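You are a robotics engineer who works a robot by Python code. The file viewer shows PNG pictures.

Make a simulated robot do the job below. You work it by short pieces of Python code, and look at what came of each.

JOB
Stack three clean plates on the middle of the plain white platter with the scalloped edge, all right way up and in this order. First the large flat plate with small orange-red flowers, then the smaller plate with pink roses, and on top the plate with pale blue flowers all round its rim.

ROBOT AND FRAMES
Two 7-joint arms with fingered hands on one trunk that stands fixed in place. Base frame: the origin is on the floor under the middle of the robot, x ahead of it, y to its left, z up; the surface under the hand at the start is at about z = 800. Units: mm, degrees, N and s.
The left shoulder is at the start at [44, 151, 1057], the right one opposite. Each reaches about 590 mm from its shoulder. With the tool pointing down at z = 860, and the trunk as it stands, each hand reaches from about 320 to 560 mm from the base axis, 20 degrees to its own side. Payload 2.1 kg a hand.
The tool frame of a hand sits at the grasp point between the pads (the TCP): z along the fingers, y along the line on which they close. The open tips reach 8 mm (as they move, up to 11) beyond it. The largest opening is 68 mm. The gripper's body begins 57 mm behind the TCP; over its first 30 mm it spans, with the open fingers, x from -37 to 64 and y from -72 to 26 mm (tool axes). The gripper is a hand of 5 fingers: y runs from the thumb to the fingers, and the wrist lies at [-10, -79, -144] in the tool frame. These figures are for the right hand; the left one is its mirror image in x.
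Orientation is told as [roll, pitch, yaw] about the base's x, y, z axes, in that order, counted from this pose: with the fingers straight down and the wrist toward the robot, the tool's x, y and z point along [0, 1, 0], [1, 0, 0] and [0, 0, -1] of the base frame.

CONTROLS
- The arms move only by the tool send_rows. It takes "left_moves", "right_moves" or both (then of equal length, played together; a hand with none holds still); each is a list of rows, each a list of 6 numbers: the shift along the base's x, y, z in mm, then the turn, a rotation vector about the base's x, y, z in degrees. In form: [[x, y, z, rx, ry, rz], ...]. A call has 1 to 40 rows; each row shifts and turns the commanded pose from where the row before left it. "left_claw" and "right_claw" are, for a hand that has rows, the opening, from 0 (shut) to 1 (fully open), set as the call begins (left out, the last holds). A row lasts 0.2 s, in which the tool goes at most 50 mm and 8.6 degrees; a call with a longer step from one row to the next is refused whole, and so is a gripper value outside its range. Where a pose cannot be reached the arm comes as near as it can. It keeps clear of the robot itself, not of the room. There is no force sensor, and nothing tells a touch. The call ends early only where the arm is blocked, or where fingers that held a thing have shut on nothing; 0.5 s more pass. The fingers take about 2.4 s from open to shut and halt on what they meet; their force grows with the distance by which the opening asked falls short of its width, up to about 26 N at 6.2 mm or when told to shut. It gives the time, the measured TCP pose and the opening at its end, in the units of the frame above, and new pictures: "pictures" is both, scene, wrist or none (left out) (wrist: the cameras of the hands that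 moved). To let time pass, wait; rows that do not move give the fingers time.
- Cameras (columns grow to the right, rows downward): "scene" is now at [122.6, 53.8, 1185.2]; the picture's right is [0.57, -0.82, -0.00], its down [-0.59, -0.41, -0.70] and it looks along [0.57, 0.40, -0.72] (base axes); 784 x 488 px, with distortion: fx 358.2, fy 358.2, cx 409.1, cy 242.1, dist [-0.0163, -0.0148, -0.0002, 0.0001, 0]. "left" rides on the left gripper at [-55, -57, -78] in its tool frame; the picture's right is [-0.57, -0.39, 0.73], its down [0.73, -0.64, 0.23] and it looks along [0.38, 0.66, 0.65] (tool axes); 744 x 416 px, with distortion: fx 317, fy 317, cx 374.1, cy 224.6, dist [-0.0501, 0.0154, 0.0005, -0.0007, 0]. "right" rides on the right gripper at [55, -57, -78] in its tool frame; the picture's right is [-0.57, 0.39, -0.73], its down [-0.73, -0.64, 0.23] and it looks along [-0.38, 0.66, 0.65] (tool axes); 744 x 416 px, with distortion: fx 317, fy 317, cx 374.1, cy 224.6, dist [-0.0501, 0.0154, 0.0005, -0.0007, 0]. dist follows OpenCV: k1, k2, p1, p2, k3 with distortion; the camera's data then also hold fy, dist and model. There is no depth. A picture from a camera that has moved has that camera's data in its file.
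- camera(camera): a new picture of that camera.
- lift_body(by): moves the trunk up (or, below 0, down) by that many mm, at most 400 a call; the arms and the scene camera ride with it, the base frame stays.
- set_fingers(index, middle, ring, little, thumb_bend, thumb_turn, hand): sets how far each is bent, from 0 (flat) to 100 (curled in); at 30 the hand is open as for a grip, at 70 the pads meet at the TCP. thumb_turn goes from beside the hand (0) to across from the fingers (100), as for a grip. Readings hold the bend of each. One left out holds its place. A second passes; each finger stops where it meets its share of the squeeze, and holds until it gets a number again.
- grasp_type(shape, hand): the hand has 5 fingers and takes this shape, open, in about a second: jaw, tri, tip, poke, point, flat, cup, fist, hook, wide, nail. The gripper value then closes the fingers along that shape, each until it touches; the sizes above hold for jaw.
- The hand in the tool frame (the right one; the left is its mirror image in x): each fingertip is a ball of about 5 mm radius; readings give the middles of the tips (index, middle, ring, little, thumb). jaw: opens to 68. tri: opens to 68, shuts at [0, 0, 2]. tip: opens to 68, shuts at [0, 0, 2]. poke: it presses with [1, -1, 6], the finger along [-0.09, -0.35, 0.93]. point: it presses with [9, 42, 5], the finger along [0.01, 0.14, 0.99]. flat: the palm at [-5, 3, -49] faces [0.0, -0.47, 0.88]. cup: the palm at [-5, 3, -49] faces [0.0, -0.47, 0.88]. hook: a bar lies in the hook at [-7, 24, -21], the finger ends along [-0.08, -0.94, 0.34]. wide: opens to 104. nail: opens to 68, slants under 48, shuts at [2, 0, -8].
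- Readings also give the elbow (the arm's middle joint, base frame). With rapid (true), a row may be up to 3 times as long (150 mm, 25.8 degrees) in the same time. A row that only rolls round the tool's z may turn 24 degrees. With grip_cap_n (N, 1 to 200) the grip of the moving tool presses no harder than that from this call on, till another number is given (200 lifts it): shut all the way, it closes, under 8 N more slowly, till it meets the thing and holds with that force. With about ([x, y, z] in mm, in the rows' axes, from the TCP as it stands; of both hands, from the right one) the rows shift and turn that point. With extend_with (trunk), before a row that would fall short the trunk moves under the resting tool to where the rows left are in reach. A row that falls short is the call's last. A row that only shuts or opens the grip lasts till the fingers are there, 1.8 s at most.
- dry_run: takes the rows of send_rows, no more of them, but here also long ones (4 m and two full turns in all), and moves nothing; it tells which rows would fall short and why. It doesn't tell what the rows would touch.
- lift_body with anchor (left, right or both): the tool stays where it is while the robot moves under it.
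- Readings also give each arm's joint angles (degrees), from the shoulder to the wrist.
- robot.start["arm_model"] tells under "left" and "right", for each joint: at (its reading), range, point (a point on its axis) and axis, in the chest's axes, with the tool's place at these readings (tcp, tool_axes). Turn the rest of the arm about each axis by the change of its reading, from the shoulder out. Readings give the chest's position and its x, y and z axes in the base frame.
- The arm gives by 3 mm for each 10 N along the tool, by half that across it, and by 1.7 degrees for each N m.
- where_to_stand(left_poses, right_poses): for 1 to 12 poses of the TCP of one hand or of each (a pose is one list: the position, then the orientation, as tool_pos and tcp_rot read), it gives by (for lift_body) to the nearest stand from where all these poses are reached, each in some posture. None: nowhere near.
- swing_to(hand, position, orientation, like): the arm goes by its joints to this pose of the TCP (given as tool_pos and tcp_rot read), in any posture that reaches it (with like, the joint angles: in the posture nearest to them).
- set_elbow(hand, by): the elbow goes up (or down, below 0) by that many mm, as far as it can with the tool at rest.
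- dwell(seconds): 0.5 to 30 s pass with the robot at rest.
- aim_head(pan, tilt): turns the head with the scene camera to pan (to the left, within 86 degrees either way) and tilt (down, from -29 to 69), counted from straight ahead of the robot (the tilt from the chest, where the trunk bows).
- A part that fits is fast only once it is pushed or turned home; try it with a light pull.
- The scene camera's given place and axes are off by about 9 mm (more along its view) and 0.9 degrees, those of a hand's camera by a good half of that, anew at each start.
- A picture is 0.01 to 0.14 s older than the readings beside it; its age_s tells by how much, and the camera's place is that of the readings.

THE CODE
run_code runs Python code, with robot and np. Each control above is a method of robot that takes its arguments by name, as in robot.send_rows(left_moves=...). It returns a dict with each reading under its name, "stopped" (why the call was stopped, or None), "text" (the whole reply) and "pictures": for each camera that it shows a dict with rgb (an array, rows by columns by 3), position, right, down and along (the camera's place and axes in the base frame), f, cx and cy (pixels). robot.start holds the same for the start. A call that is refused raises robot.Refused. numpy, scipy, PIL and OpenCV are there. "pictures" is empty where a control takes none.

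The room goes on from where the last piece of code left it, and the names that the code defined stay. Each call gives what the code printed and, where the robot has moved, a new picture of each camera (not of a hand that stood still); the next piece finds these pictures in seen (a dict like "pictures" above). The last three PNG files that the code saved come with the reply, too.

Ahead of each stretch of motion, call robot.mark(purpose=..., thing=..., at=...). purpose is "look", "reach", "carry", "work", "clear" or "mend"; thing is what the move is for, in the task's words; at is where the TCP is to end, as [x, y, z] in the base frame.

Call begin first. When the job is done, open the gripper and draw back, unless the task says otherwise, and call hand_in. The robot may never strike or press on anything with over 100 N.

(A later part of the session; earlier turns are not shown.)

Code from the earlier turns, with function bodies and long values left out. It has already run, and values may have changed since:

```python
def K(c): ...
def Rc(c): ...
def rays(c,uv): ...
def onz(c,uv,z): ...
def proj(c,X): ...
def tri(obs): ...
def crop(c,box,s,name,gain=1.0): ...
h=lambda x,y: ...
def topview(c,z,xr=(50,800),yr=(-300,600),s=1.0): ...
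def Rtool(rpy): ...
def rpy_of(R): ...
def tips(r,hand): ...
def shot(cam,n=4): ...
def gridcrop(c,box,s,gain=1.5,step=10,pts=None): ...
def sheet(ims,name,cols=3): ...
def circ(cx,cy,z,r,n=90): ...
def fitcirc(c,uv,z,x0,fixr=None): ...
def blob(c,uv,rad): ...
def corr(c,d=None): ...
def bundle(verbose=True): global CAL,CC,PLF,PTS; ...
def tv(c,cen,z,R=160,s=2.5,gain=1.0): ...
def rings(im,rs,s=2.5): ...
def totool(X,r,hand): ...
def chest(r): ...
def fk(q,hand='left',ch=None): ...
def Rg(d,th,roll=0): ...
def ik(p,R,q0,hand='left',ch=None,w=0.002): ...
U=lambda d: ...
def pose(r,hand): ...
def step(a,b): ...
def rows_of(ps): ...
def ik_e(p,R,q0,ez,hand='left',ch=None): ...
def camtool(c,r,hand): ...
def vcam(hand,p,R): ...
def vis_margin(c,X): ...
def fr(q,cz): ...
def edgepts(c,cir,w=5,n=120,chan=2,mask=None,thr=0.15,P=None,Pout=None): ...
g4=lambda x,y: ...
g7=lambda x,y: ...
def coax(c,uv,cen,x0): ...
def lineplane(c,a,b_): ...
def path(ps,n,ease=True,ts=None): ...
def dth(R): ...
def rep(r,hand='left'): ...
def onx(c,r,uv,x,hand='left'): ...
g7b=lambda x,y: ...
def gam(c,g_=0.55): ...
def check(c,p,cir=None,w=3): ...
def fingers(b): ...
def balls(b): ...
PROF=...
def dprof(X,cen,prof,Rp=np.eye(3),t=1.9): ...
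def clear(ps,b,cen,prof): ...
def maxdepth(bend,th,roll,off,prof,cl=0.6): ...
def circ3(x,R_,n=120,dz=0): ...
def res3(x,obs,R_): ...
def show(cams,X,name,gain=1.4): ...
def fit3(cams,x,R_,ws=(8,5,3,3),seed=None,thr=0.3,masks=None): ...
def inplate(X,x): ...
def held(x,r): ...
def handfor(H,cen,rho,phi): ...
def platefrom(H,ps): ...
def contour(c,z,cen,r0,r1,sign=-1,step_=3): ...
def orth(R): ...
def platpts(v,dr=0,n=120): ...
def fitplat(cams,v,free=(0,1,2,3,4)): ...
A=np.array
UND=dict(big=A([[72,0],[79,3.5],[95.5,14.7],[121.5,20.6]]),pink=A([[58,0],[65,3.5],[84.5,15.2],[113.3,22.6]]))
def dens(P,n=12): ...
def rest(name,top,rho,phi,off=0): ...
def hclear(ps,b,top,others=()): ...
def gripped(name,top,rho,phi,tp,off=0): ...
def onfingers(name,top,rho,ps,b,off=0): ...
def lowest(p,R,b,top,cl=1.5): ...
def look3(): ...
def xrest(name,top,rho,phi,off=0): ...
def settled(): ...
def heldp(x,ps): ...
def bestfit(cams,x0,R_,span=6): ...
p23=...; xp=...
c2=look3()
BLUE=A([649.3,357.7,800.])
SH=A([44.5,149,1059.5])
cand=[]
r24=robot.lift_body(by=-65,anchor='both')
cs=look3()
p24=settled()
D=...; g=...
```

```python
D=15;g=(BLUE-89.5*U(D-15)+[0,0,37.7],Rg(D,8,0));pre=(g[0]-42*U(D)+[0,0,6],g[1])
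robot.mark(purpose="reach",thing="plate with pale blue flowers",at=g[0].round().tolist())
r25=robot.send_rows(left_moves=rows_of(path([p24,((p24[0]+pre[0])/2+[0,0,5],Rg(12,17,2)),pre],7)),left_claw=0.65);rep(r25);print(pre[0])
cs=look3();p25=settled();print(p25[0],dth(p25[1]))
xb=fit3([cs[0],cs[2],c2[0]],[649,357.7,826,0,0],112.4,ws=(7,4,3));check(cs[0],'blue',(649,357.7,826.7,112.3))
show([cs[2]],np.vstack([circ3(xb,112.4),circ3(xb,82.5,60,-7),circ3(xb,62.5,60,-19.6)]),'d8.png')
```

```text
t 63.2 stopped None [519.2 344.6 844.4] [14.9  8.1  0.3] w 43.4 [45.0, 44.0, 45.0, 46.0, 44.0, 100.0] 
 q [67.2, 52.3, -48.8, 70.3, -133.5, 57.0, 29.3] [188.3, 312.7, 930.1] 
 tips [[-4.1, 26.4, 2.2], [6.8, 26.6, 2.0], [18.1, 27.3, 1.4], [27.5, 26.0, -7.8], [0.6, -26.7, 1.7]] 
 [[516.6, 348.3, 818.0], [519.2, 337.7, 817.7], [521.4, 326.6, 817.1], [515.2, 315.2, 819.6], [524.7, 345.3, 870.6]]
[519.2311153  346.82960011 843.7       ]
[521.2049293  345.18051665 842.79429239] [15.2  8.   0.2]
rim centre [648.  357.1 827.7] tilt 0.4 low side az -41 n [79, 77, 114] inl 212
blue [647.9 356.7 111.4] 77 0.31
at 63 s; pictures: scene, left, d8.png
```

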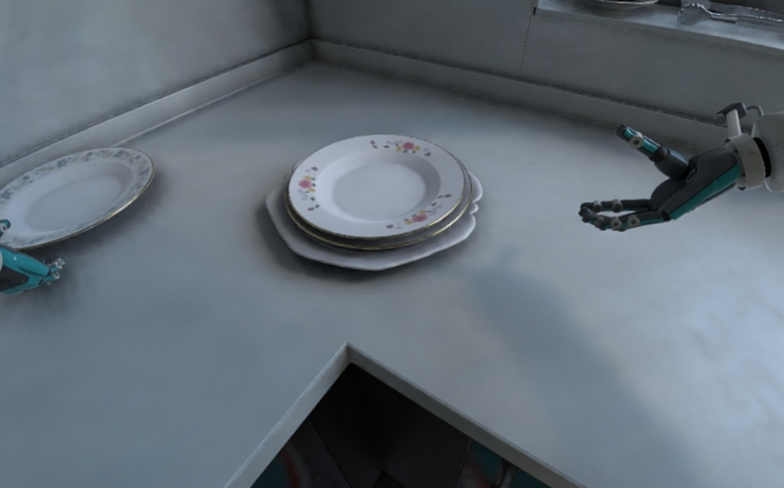

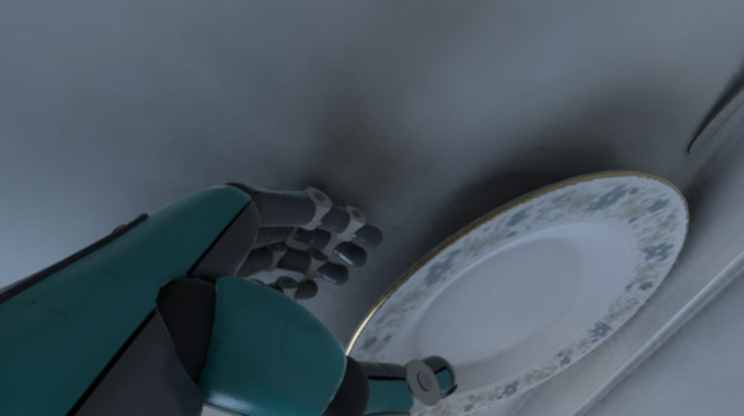

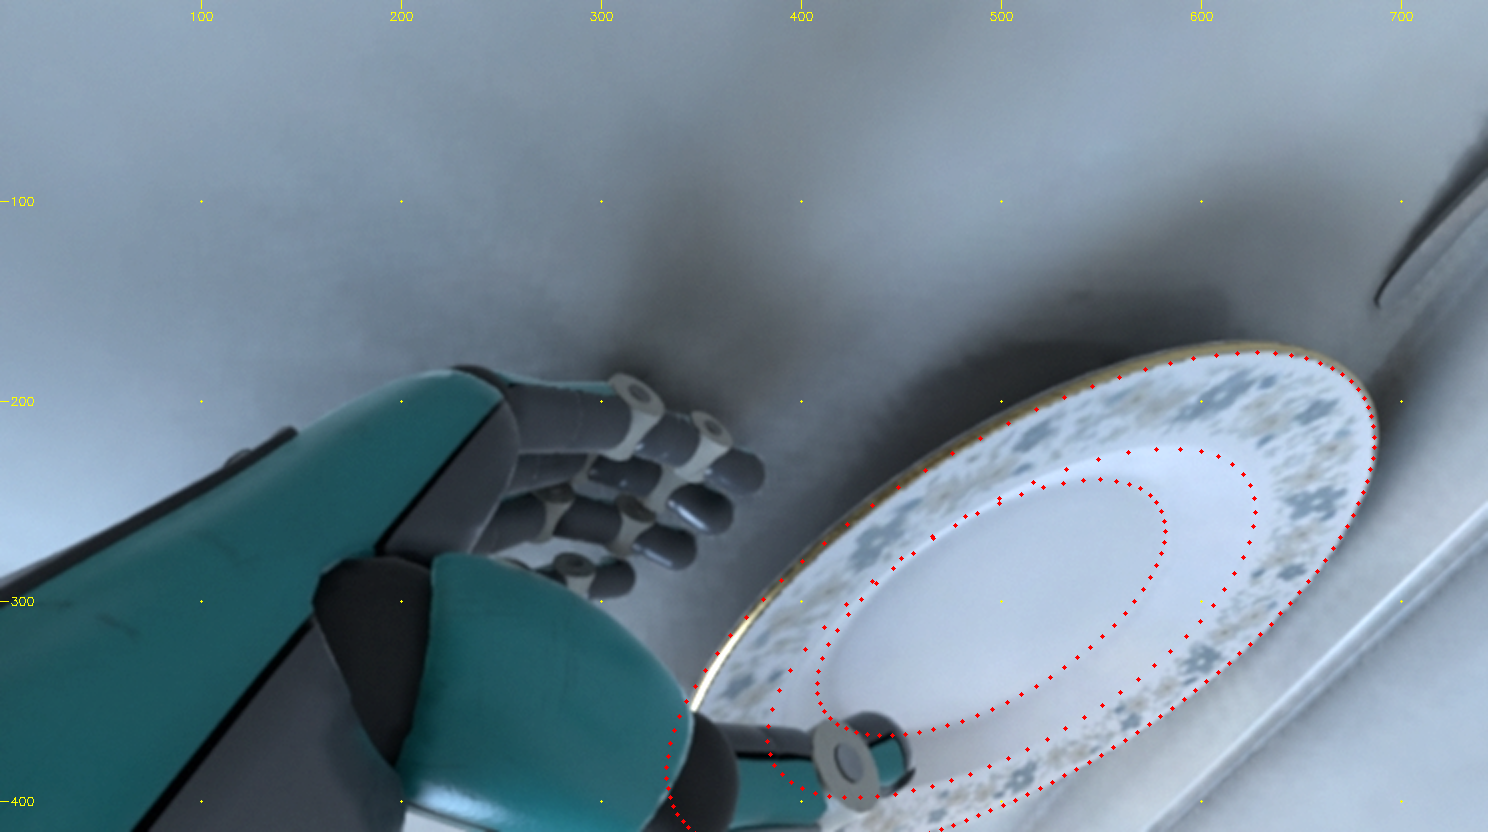

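```python
BLUE=A([648.6,357.3,800.]);g=(BLUE-89*U(D-15)+[0,0,37.2],Rg(D,8,0))
r26=robot.send_rows(left_moves=rows_of(path([p25,(g[0]-30*U(D)+[0,0,1],g[1]),g],7,ts=[0,1,3])));rep(r26);print(g[0])
cs=look3();p26=settled();print(p26[0],dth(p26[1]))
xb=fit3([cs[0],cs[2]],[648.5,357.3,827,0,0],112.1,ws=(6,4,3));check(cs[0],'blue',(649,357.7,826.7,112))
print(inplate(p26[0]+A(r26['left_fingertips'])@p26[1].T,xb))
```

```text
t 65.0 stopped None [557.5 357.1 839.9] [14.6  8.   0.2] w 43.8 [45.0, 44.0, 44.0, 46.0, 44.0, 100.0] 
 q [78.1, 37.8, -49.2, 37.5, -129.1, 48.6, 10.2] [232.0, 272.0, 942.6] 
 tips [[-4.1, 26.4, 2.2], [8.0, 27.4, 3.7], [18.1, 27.3, 1.4], [27.5, 26.0, -7.8], [-0.3, -27.8, 1.4]] 
 [[555.0, 360.8, 813.5], [559.4, 349.4, 812.2], [559.7, 339.0, 812.6], [553.4, 327.7, 815.2], [562.5, 358.6, 867.2]]
[559.6 357.3 837.2]
[559.91552763 357.50134359 838.25147019] [15.  8.  0.]
rim centre [650.4 357.1 826.7] tilt 0.4 low side az -38 n [76, 70] inl 116
blue [648.2 356.7 111.3] 74 0.3
[[93.0, -15.4], [88.8, -16.5], [89.8, -16.1], [98.6, -13.5], [85.7, 38.4]]
at 65 s; pictures: scene, left
```

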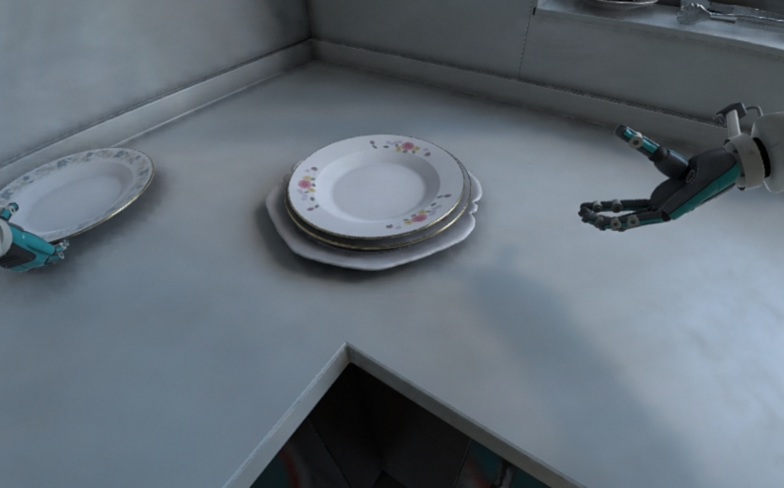

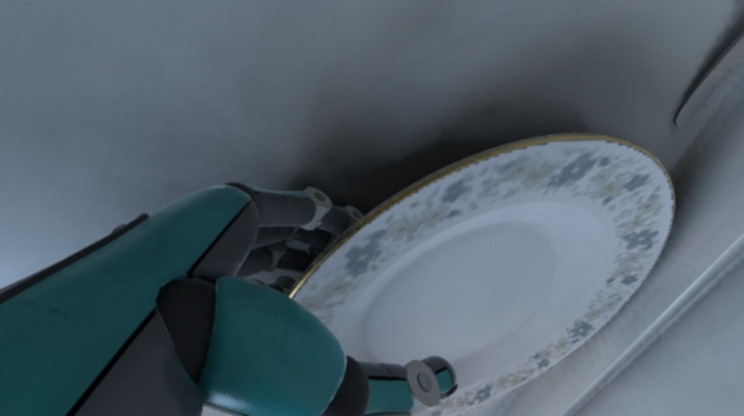

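```python
t4=(p26[0]+4*U(D)+[0,0,-1],Rg(D,7,1))
r27=robot.send_rows(left_moves=rows_of(path([p26,t4],8))+[[0]*6]*2,left_claw=0.0);rep(r27)
cs=look3();p27=settled();print(p27[0],dth(p27[1]))
xb=fit3([cs[0],cs[2]],[652,357.3,831.5,-1,5],112.1,ws=(10,7,4,3))
print(inplate(p27[0]+A(r27['left_fingertips'])@p27[1].T,xb),'foot',circ3(xb,58,dz=-26.6)[:,2].min())
show([cs[2]],circ3(xb,112.1),'d9.png')
```

```text
t 67.4 stopped None [561.6 359.5 837.9] [14.9  7.5  1.3] w 15.7 [54.0, 53.0, 49.0, 53.0, 82.0, 100.0] 
 q [79.2, 35.7, -49.6, 33.0, -129.4, 46.3, 8.1] [234.9, 261.0, 945.3] 
 tips [[-4.3, 19.3, 1.6], [7.3, 20.0, 2.0], [18.1, 22.7, 0.6], [28.3, 21.6, -7.6], [-0.5, 9.2, -4.0]] 
 [[559.5, 363.8, 818.7], [562.7, 352.7, 817.7], [563.8, 341.9, 814.9], [558.7, 329.9, 816.9], [556.4, 358.9, 829.3]]
[563.83680952 359.09952452 836.74022087] [15.1  7.4  1.1]
rim centre [644.7 353.3 832.5] tilt 2.1 low side az -12 n [75, 56] inl 110
[[83.0, -18.0], [79.1, -18.8], [78.8, -21.3], [86.4, -19.5], [86.0, -7.4]] foot 803.7937888481129
at 67 s; pictures: scene, left, d9.png
```

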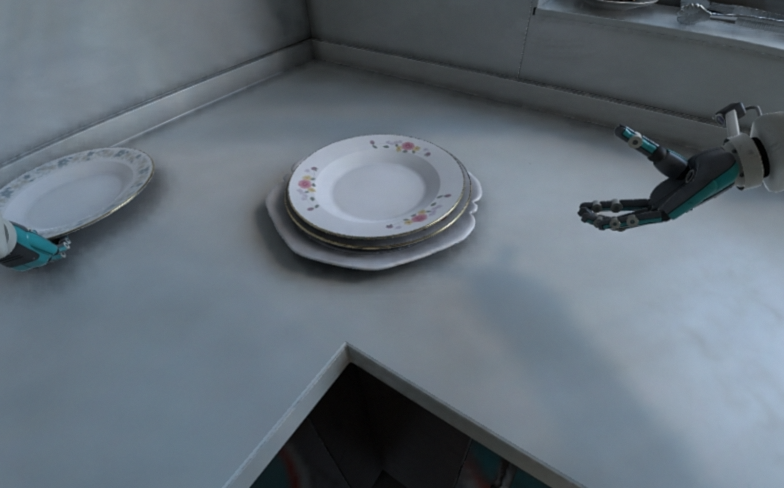

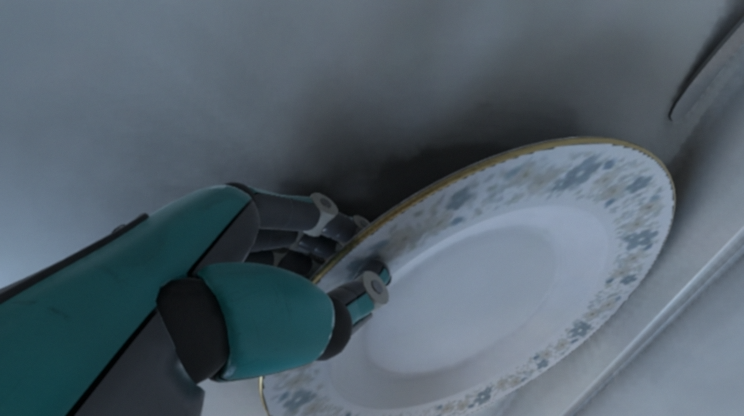

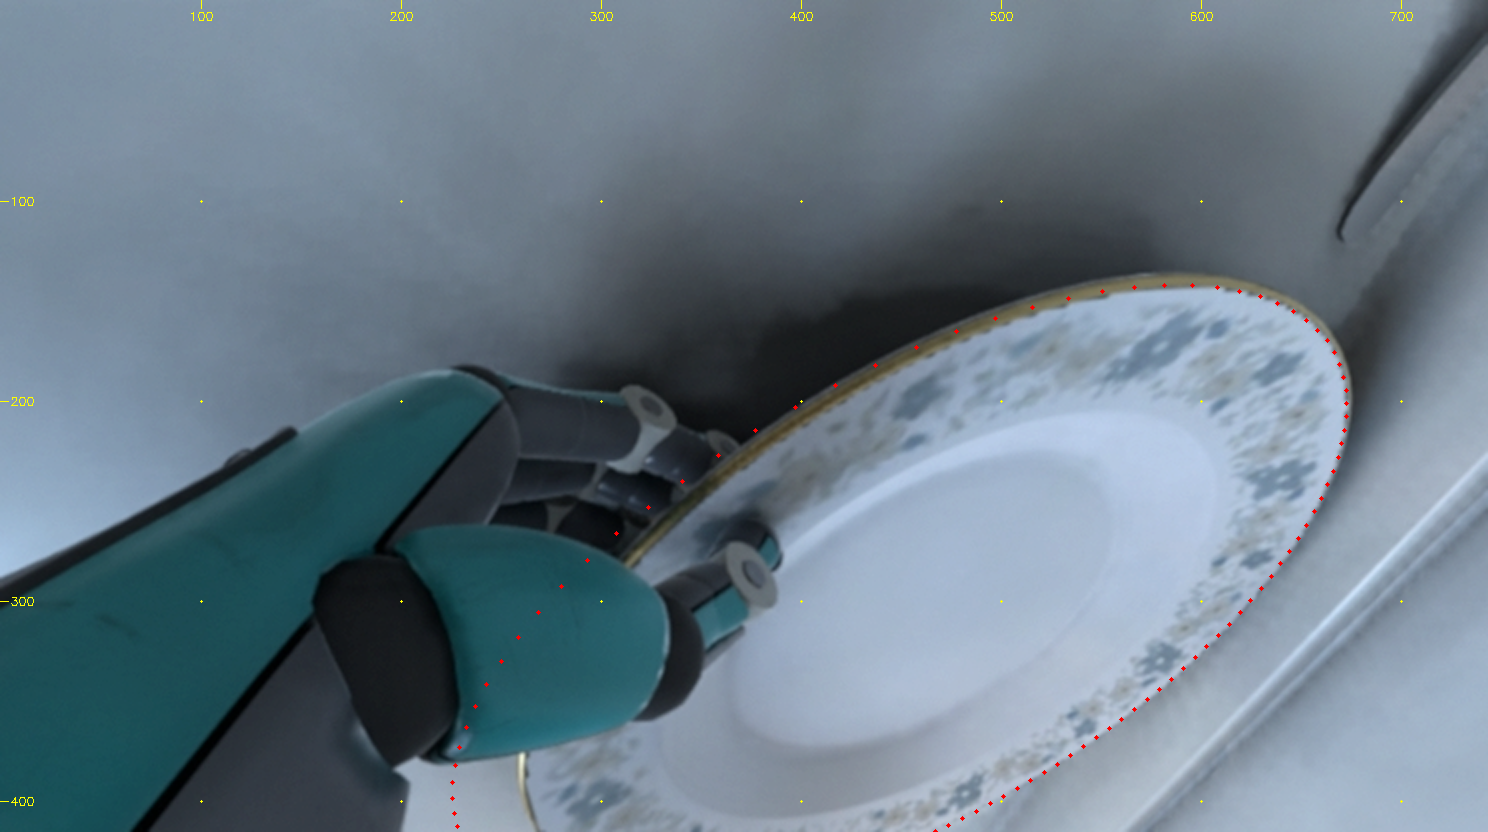

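```python
xb=fit3([cs[0],cs[2]],[651,357.3,829,0,2],112.1,ws=(3,3),seed=[[],[(262,385),(267,410),(320,281),(370,228),(450,178),(580,143),(673,200),(620,308),(520,389)]])
ip=inplate(p27[0]+A(r27['left_fingertips'])@p27[1].T,xb);print(ip,'foot',circ3(xb,58,dz=-26.6)[:,2].min())
if ip[4][0]<99:
    robot.mark(purpose="carry",thing="plate with pale blue flowers",at=[500,2,870])
    t5=(p27[0]-16*U(D)+[0,0,24],Rg(D-3,-8,2))
    r28=robot.send_rows(left_moves=[[0]*6]+rows_of(path([p27,(p27[0]-7*U(D)+[0,0,7],Rg(D-1,1,1)),t5],8)));rep(r28);print(t5[0])
    cs=look3();p28=settled();print(p28[0],dth(p28[1]))
```

```text
rim centre [656.4 359.9 826.8] tilt 1.0 low side az -26 n [75, 72] inl 102
[[94.5, -10.8], [91.5, -11.7], [91.9, -14.3], [99.9, -12.3], [97.7, -0.2]] foot 799.1208121913784
t 69.8 stopped None [547.6 354.6 860. ] [11.6 -8.   2.2] w 13.2 [55.0, 53.0, 55.0, 60.0, 71.0, 100.0] 
 q [64.6, 49.8, -47.2, 63.7, -142.9, 36.9, 28.8] [191.3, 305.6, 918.8] 
 tips [[-3.6, 18.3, 2.2], [7.3, 20.0, 2.0], [17.8, 17.3, 0.0], [28.3, 15.1, -7.9], [-1.8, 6.9, -0.9]] 
 [[551.3, 359.8, 842.3], [553.6, 349.2, 840.2], [553.5, 338.3, 842.2], [547.7, 326.4, 842.9], [547.2, 356.6, 853.1]]
[548.3819963  354.9584198  860.74022087]
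[548.84642158 354.45769771 861.5848044 ] [11.9 -8.1  2.1]
at 70 s; pictures: scene, left
```

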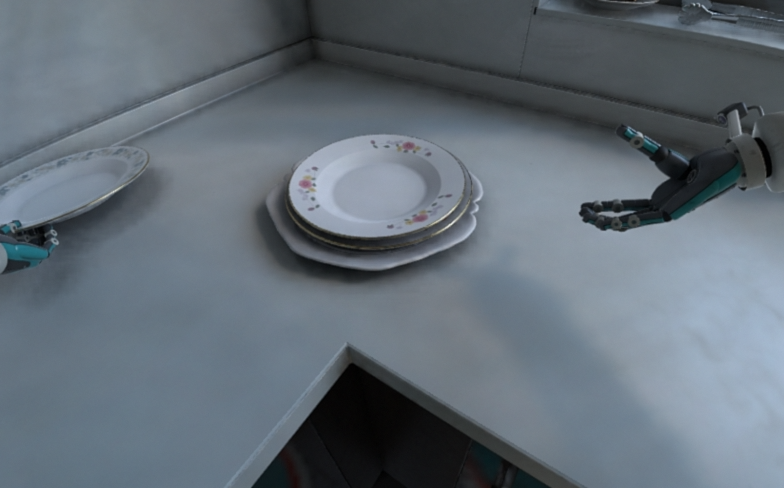

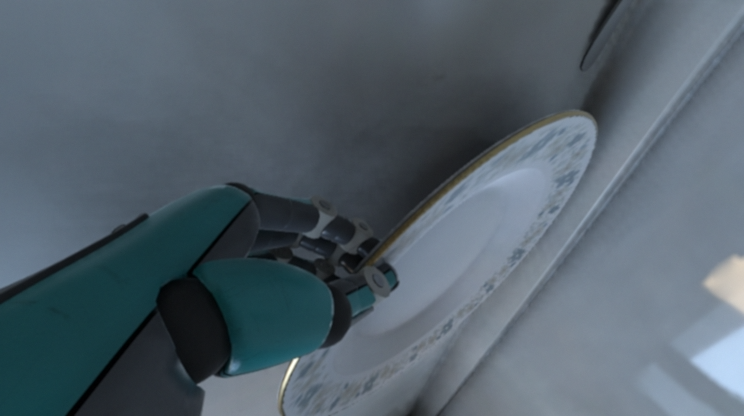

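```python
xb=fit3([cs[0],cs[2]],[642,352,835,0,10],112.1,ws=(3,3),seed=[[(0,187),(60,158),(120,146),(149,160),(120,187),(70,213),(30,226)],[(284,405),(298,362),(365,266),(420,214),(500,150),(570,116),(596,135),(560,223),(500,292),(420,370)]])
ip=inplate(p28[0]+A(r28['left_fingertips'])@p28[1].T,xb);print(ip,'foot',circ3(xb,58,dz=-26.6)[:,2].min())
fit3([cs[2]],xb,112.1,ws=(3,3))
print(r28['text'])
show([cs[0],cs[2]],circ3(xb,112.1),'e1.png')
```

```text
rim centre [648.2 355.6 843.5] tilt 5.5 low side az 22 n [43, 33] inl 48
[[95.4, -8.0], [93.0, -10.2], [94.6, -8.6], [103.0, -8.9], [100.3, 2.3]] foot 811.4020792489779
rim centre [642.9 353.5 845.7] tilt 7.3 low side az 23 n [75] inl 70
time: 69.8
left_tool_pos: [547.6, 354.6, 860.0]
left_tcp_rot: [-164.4, 81.7, 27.4]
left_gripper_width: 13.2
left_shape: jaw
left_bend: [55.0, 53.0, 55.0, 60.0, 71.0, 100.0]
left_fingertips: [[-3.6, 18.3, 2.2], [7.3, 20.0, 2.0], [17.8, 17.3, 0.0], [28.3, 15.1, -7.9], [-1.8, 6.9, -0.9]]
left_joint angles: [64.6, 49.8, -47.2, 63.7, -142.9, 36.9, 28.8]
left_elbow: [191.3, 305.6, 918.8]
right_tool_pos: [396.1, -258.1, 922.5]
right_tcp_rot: [-105.0, 75.6, 130.1]
right_gripper_width: 67.9
right_shape: jaw
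right_bend: [30.0, 30.0, 30.0, 30.0, 30.0, 97.0]
right_fingertips: [[4.0, 38.3, 2.3], [-6.6, 38.9, 3.2], [-17.6, 38.7, 0.5], [-27.8, 37.3, -13.0], [-0.2, -38.9, 1.0]]
right_joint angles: [57.2, 77.7, -38.2, 82.6, -47.1, 74.1, -51.0]
right_elbow: [109.9, -358.4, 964.5]
left joints allow a turn about the tool's z of: [20.0, -60.0]
trunk travel left (down, up): [-233.0, 671.0]
chest position: [39.8, 0.2, 992.9]
chest axes: [[0.9883, 0.0, -0.1522], [0.0, 1.0, -0.0001], [0.1522, 0.0001, 0.9883]]
head pan, tilt: [-12.1, 45.0]
at 70 s; pictures: e1.png
```

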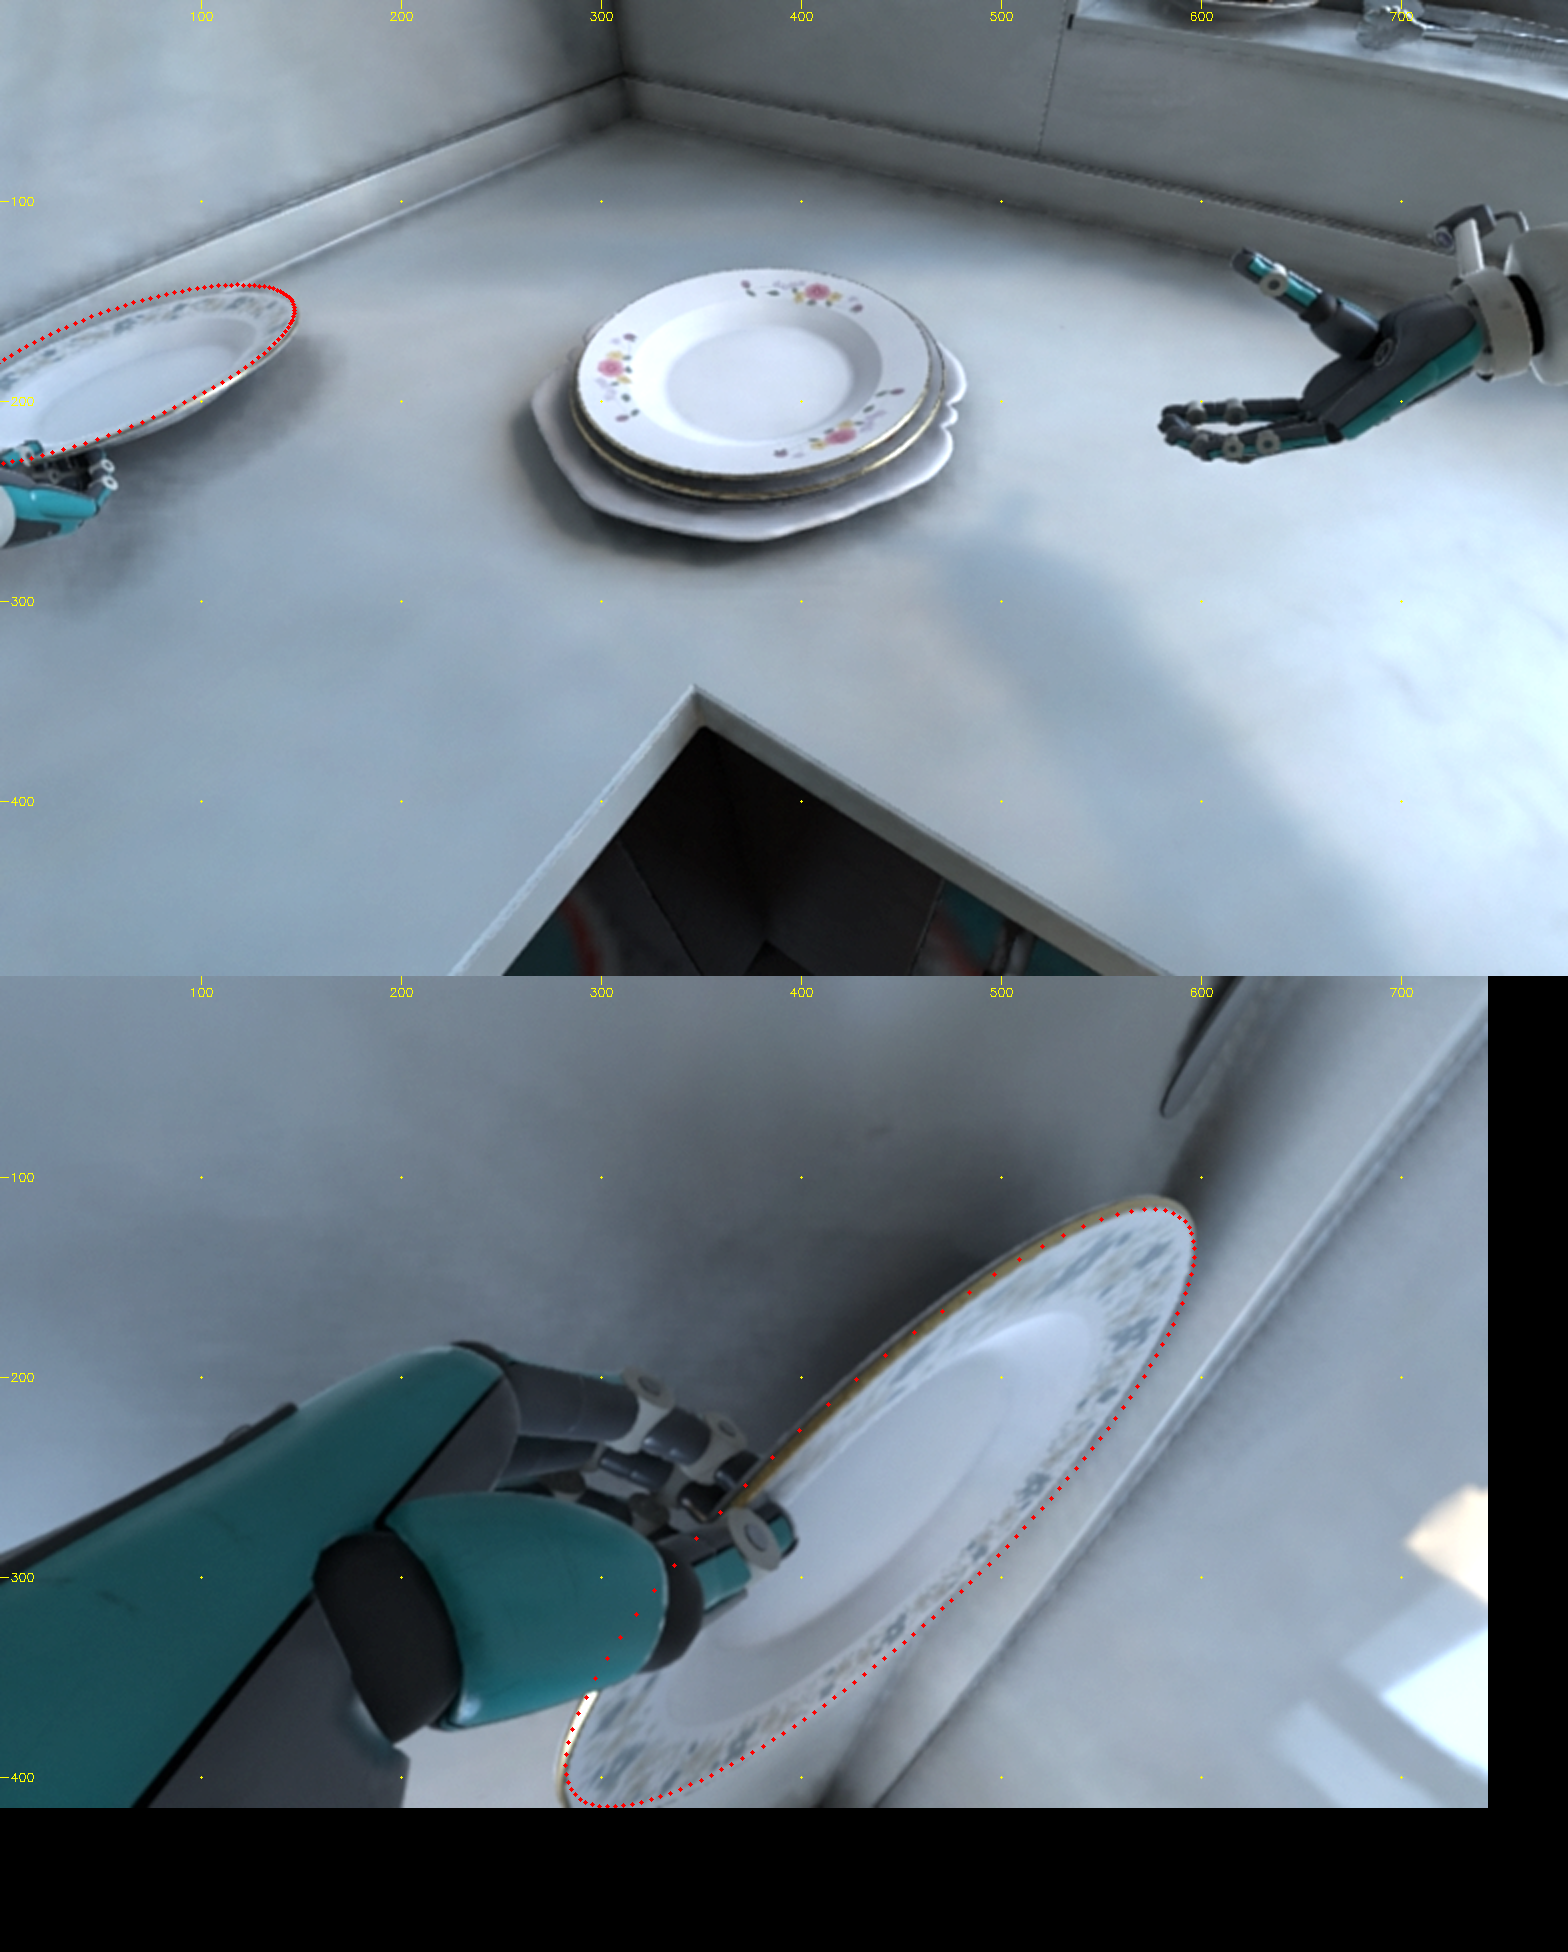

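View /workdir/runs/start0/e1.png

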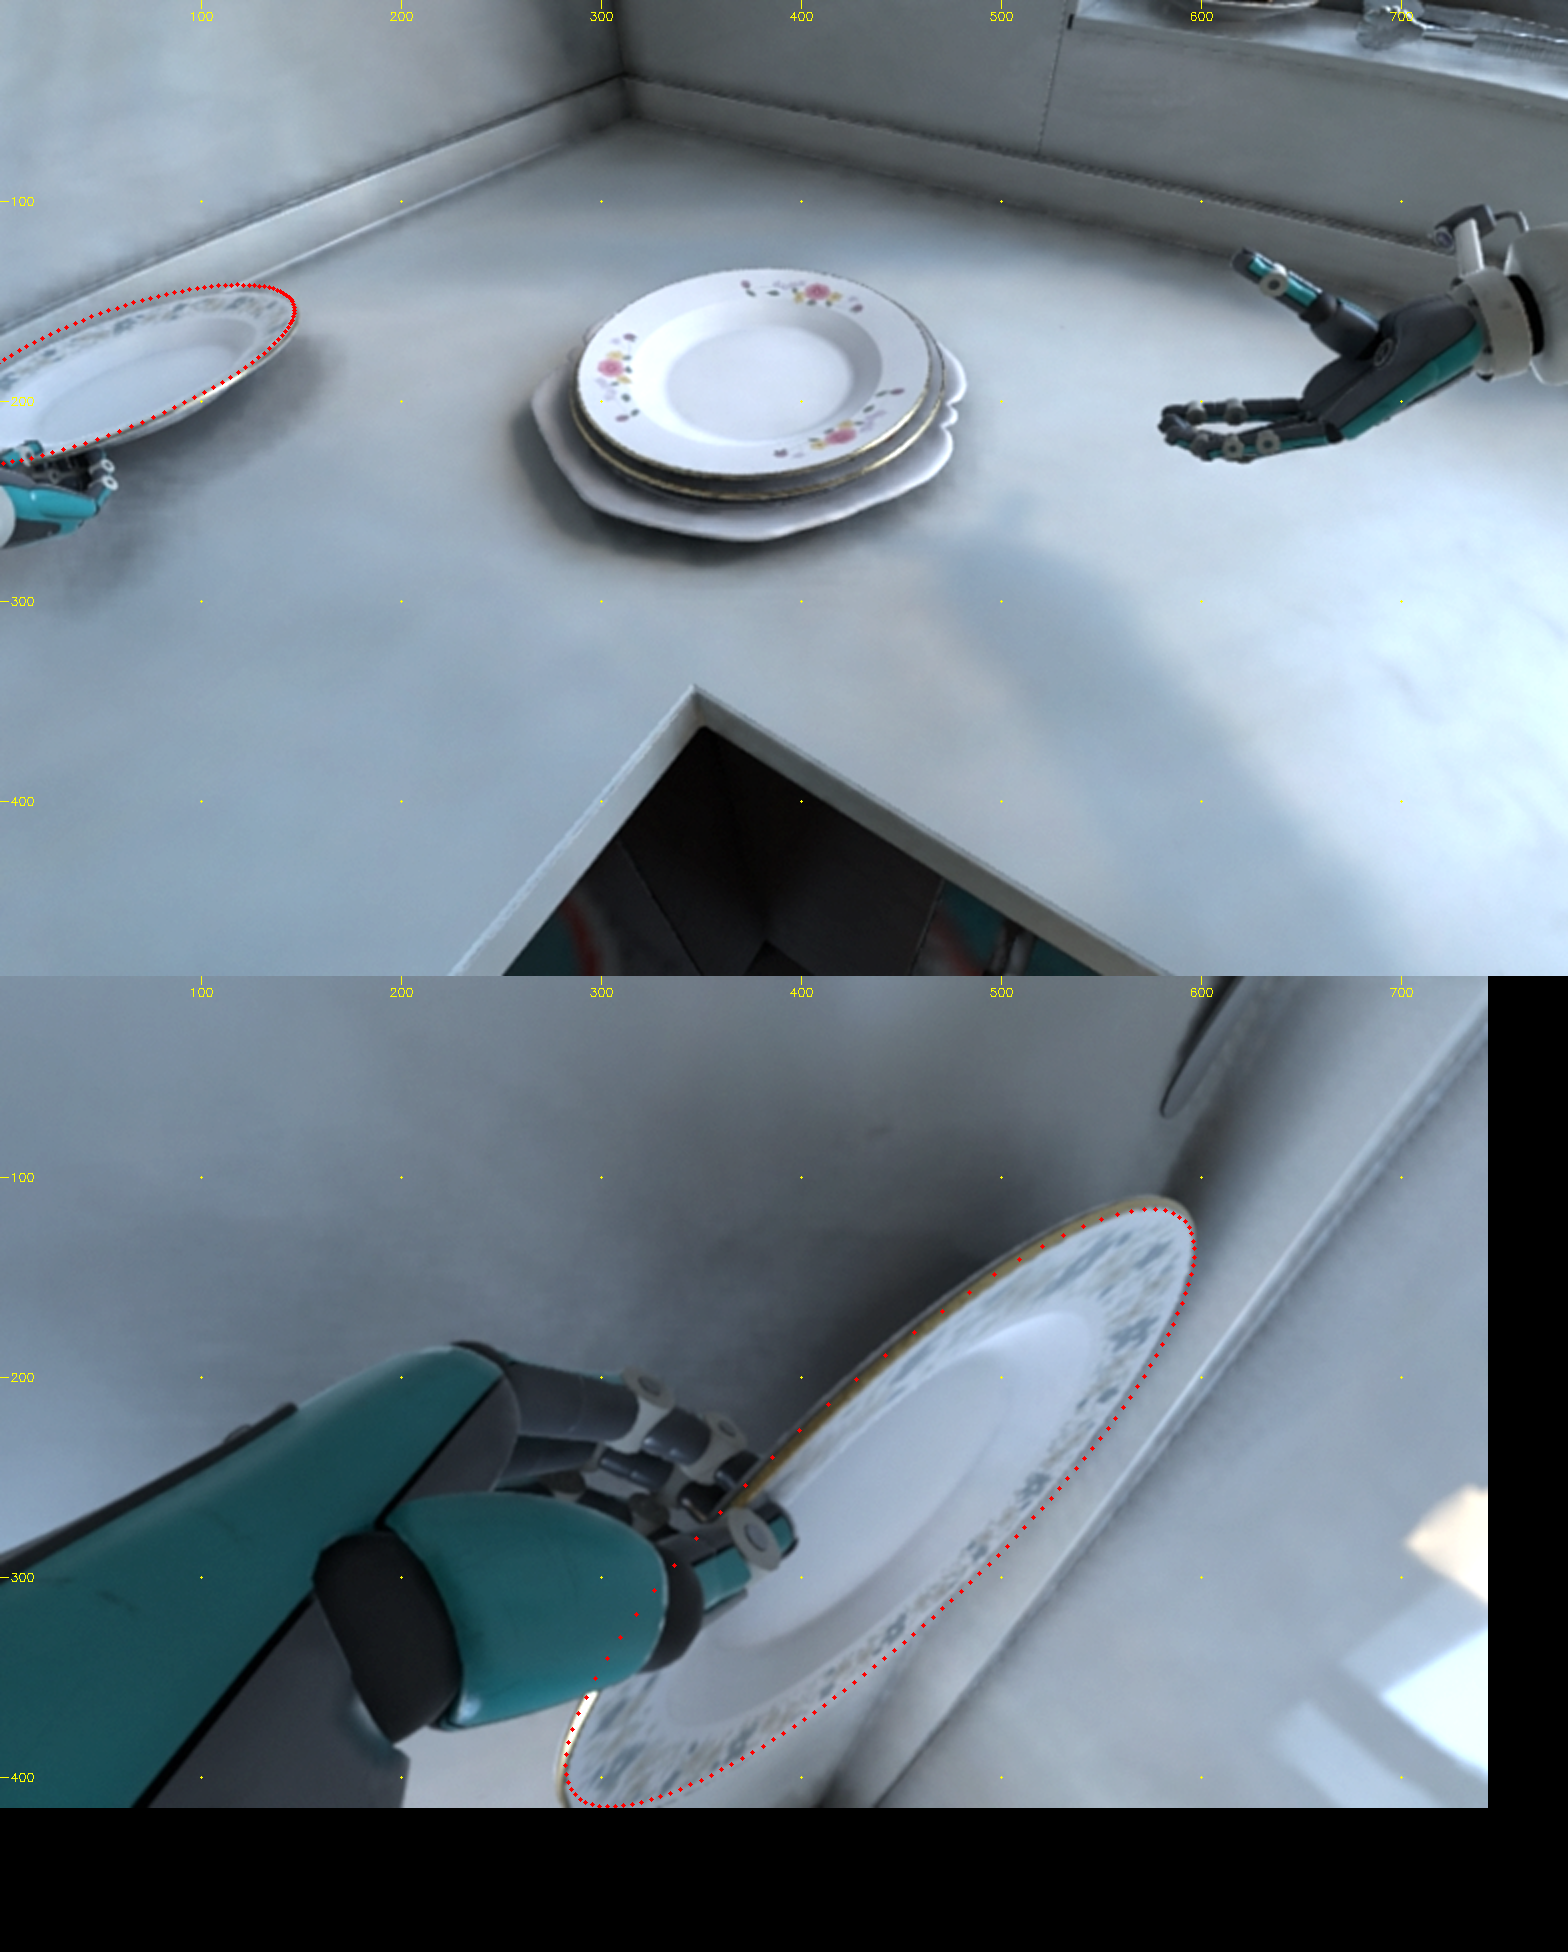

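```python
xl=fit3([cs[2]],xb,112.1,ws=(3,3,3));H3=heldp(xl,p28);print(H3)
r29=robot.lift_body(by=65,anchor='both');rep(r29);print(r29['chest position'])
cs=look3();p29=settled();print(p29[0],dth(p29[1]))
xl=fit3([cs[2]],platefrom(H3,p29),112.1,ws=(6,4,3));H3b=heldp(xl,p29);print(H3b)
xs=fit3([cs[0]],xl,112,ws=(5,3,3))
print(inplate(p29[0]+A(r29['left_fingertips'])@p29[1].T,xl),'foot',circ3(xl,58,dz=-26.6)[:,2].min(),circ3(xs,58,dz=-26.6)[:,2].min())
show([cs[0],cs[2]],circ3(xl,112.1),'e2.png')
```

```text
rim centre [642.8 353.4 845.8] tilt 7.3 low side az 23 n [75] inl 70
(array([21.37925502, 27.7887373 , 88.62406468]), array([-0.0606253 , -0.96281535,  0.26327017]))
t 71.3 stopped None [547.3 354.9 860.8] [11.7 -8.1  2.3] w 13.2 [54.0, 53.0, 55.0, 60.0, 71.0, 100.0] 
 q [61.1, 40.3, -51.9, 43.1, -142.2, 20.6, 25.4] [201.8, 276.9, 965.6] 
 tips [[-3.6, 18.3, 2.2], [7.3, 20.0, 2.0], [17.8, 17.3, 0.0], [28.3, 15.1, -7.9], [-1.8, 6.9, -0.9]] 
 [[551.0, 360.1, 843.2], [553.3, 349.5, 841.0], [553.2, 338.7, 843.0], [547.5, 326.7, 843.6], [546.9, 357.0, 853.9]]
[30.1, 0.9, 1059.6]
[548.83132096 356.45246088 860.88686045] [11.9 -8.1  2.1]
rim centre [642.2 355.1 845.2] tilt 7.7 low side az 29 n [77] inl 70
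(array([21.61560151, 27.50909   , 87.99477248]), array([-0.07420036, -0.96113855,  0.26590788]))
rim centre [643.9 355.5 840.9] tilt 7.4 low side az 28 n [108] inl 105
[[89.1, -12.1], [86.3, -14.6], [87.7, -13.3], [95.9, -14.1], [94.2, -2.1]] foot 811.0722023547047 807.0136387783323
at 71 s; pictures: scene, e2.png
```

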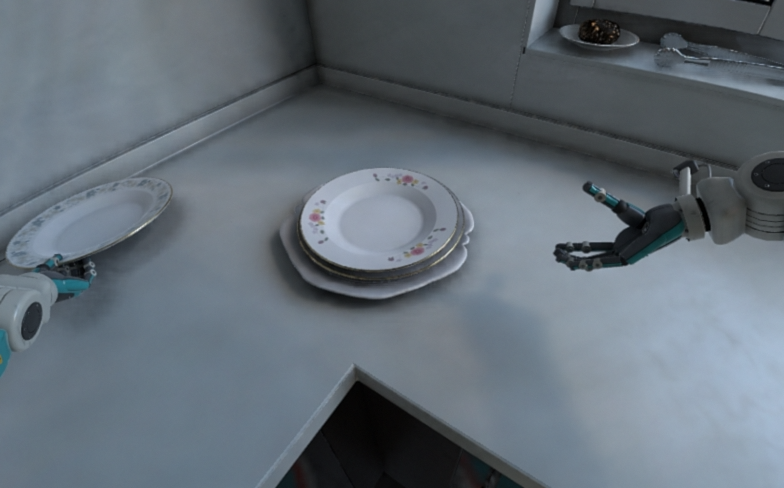

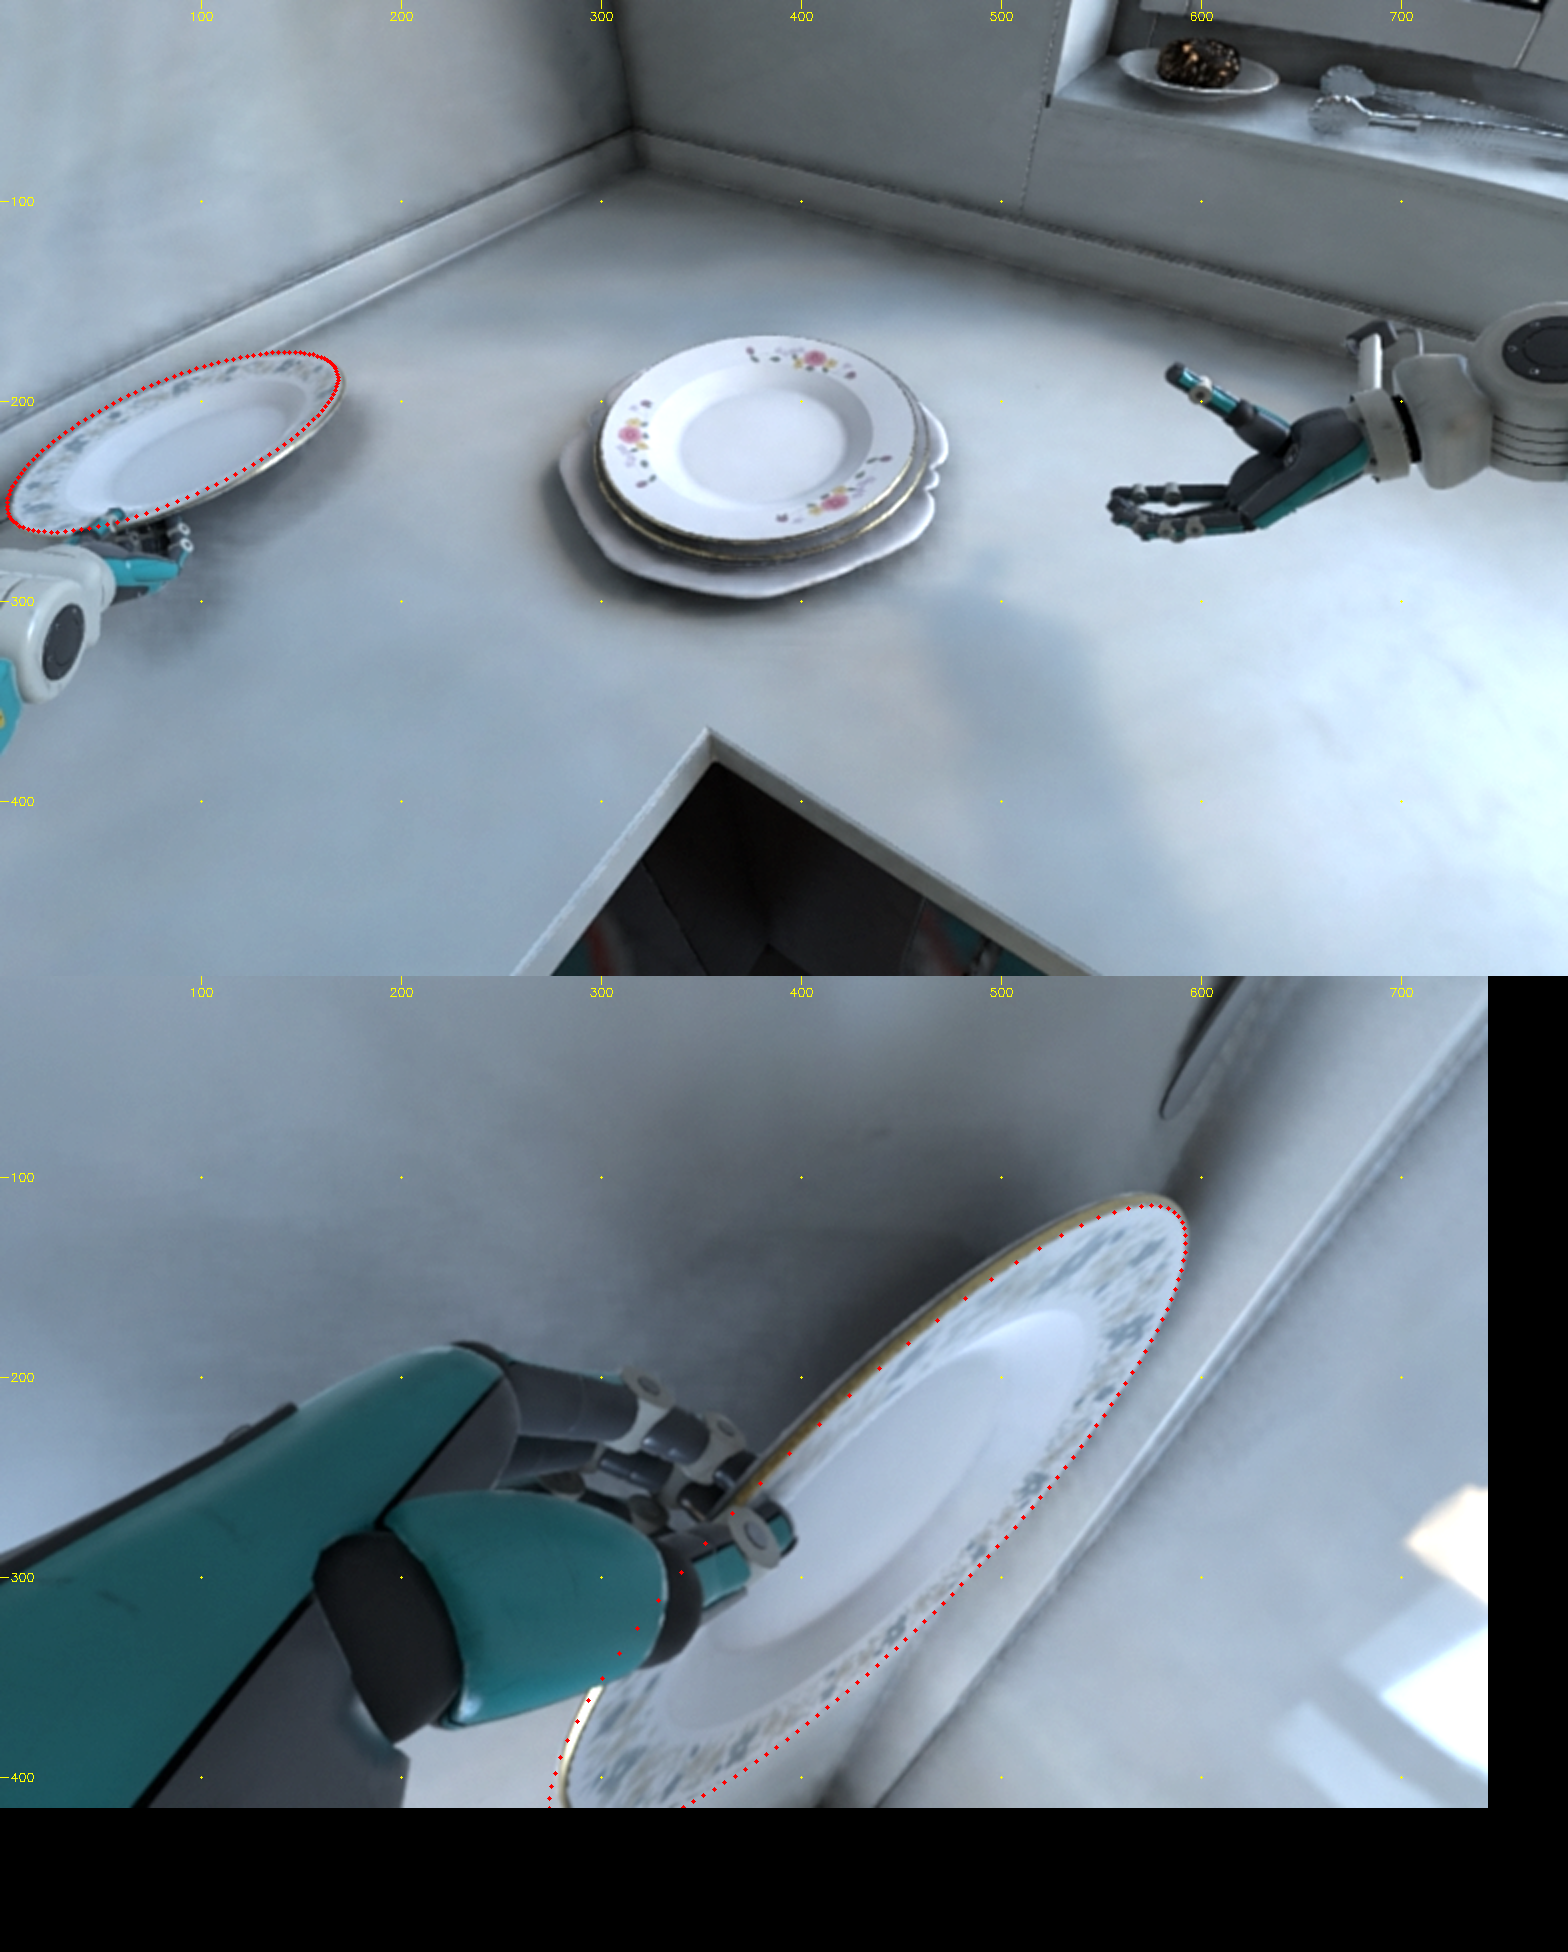

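```python
H3=heldp((xl+xs)/2,p29)
PLAT=A([555.8,-65.3,0]);TOPK=A([[0,822],[63,822],[83,834.7],[111.5,841.5]]);RHO=-50;bg=[55,53,55,60,75]
hov=handfor(H3,PLAT+[0,0,882],RHO,10)
lway=[p29,handfor(H3,[620,305,864],-10,6),handfor(H3,[578,155,895],-30,5),handfor(H3,[558,0,902],-46,6),hov]
ps=path(lway,22);print([float(hclear(p,bg,TOPK)[0]) for p in ps[-6:]],hov[0],dth(hov[1]))
def pclear(x):
    Pp=np.vstack([circ3(x,r_,60,z_-26.6) for r_,z_ in dens(UND['blue'],4)]);return round(float(dprof(Pp,PLAT,TOPK-[0,2],t=2).min()))
print([pclear(platefrom(H3,p)) for p in ps])
rows=rows_of(ps);o=robot.dry_run(left_moves=rows);print(o['text'][:180])
if o['text'].startswith('every'):
    robot.mark(purpose="carry",thing="plate with pale blue flowers",at=[497,5,872])
    r30=robot.send_rows(left_moves=rows);rep(r30)
    cs=look3();p30=settled();print(p30[0],dth(p30[1]))
    xb=fit3(cs[:2],platefrom(H3,p30),112.1,ws=(8,5,3,3))
    print(inplate(p30[0]+A(r30['left_fingertips'])@p30[1].T,xb),inplate(p30[0][None],xb),'foot',circ3(xb,58,dz=-26.6)[:,2].min())
    show(cs[:2],np.vstack([circ3(xb,112.1,60),circ3(xp,113.3,30)]),'e3.png',1.1)
```

```text
[53.6, 45.5, 37.5, 30.8, 26.3, 23.8] [495.99534167   5.97241642 905.33759972] [-38.7  -5.5   6.3]
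[204, 196, 184, 170, 153, 135, 114, 93, 72, 54, 45, 41, 30, 27, 27, 29, 30, 33, 33, 31, 28, 22, 17]
every row is in reach
left fingertips at the last pose, as now bent (base frame): [[499.0, 5.0, 889.0], [493.0, -2.0, 886.0], [485.0, -10.0, 887.0], [472.0, -13.0, 888.0], [495.0, 
t 76.7 stopped None [493.    2.3 907.3] [-39.1  -5.8   6.2] w 13.4 [54.0, 52.0, 55.0, 60.0, 70.0, 98.0] 
 q [62.2, 27.3, -62.1, 90.1, -143.0, 43.6, 19.0] [219.1, 233.5, 951.5] 
 tips [[-2.7, 19.5, 2.5], [7.3, 20.0, 2.0], [19.0, 18.4, -0.1], [28.3, 15.1, -7.9], [-2.2, 7.1, -1.6]] 
 [[499.5, 3.3, 888.6], [493.0, -4.2, 886.9], [483.9, -12.0, 887.0], [471.6, -14.4, 888.5], [494.2, 5.2, 900.4]]
[4.96284369e+02 3.43479488e-01 9.07317053e+02] [-38.8  -5.9   6. ]
rim centre [554.9 -71.4 884.7] tilt 9.0 low side az -45 n [118, 118] inl 212
[[89.0, -10.0], [87.0, -11.4], [88.0, -11.4], [96.4, -11.0], [95.5, 0.9]] [[95.1, 7.9]] foot 849.2874622851798
at 77 s; pictures: scene, left, e3.png
```

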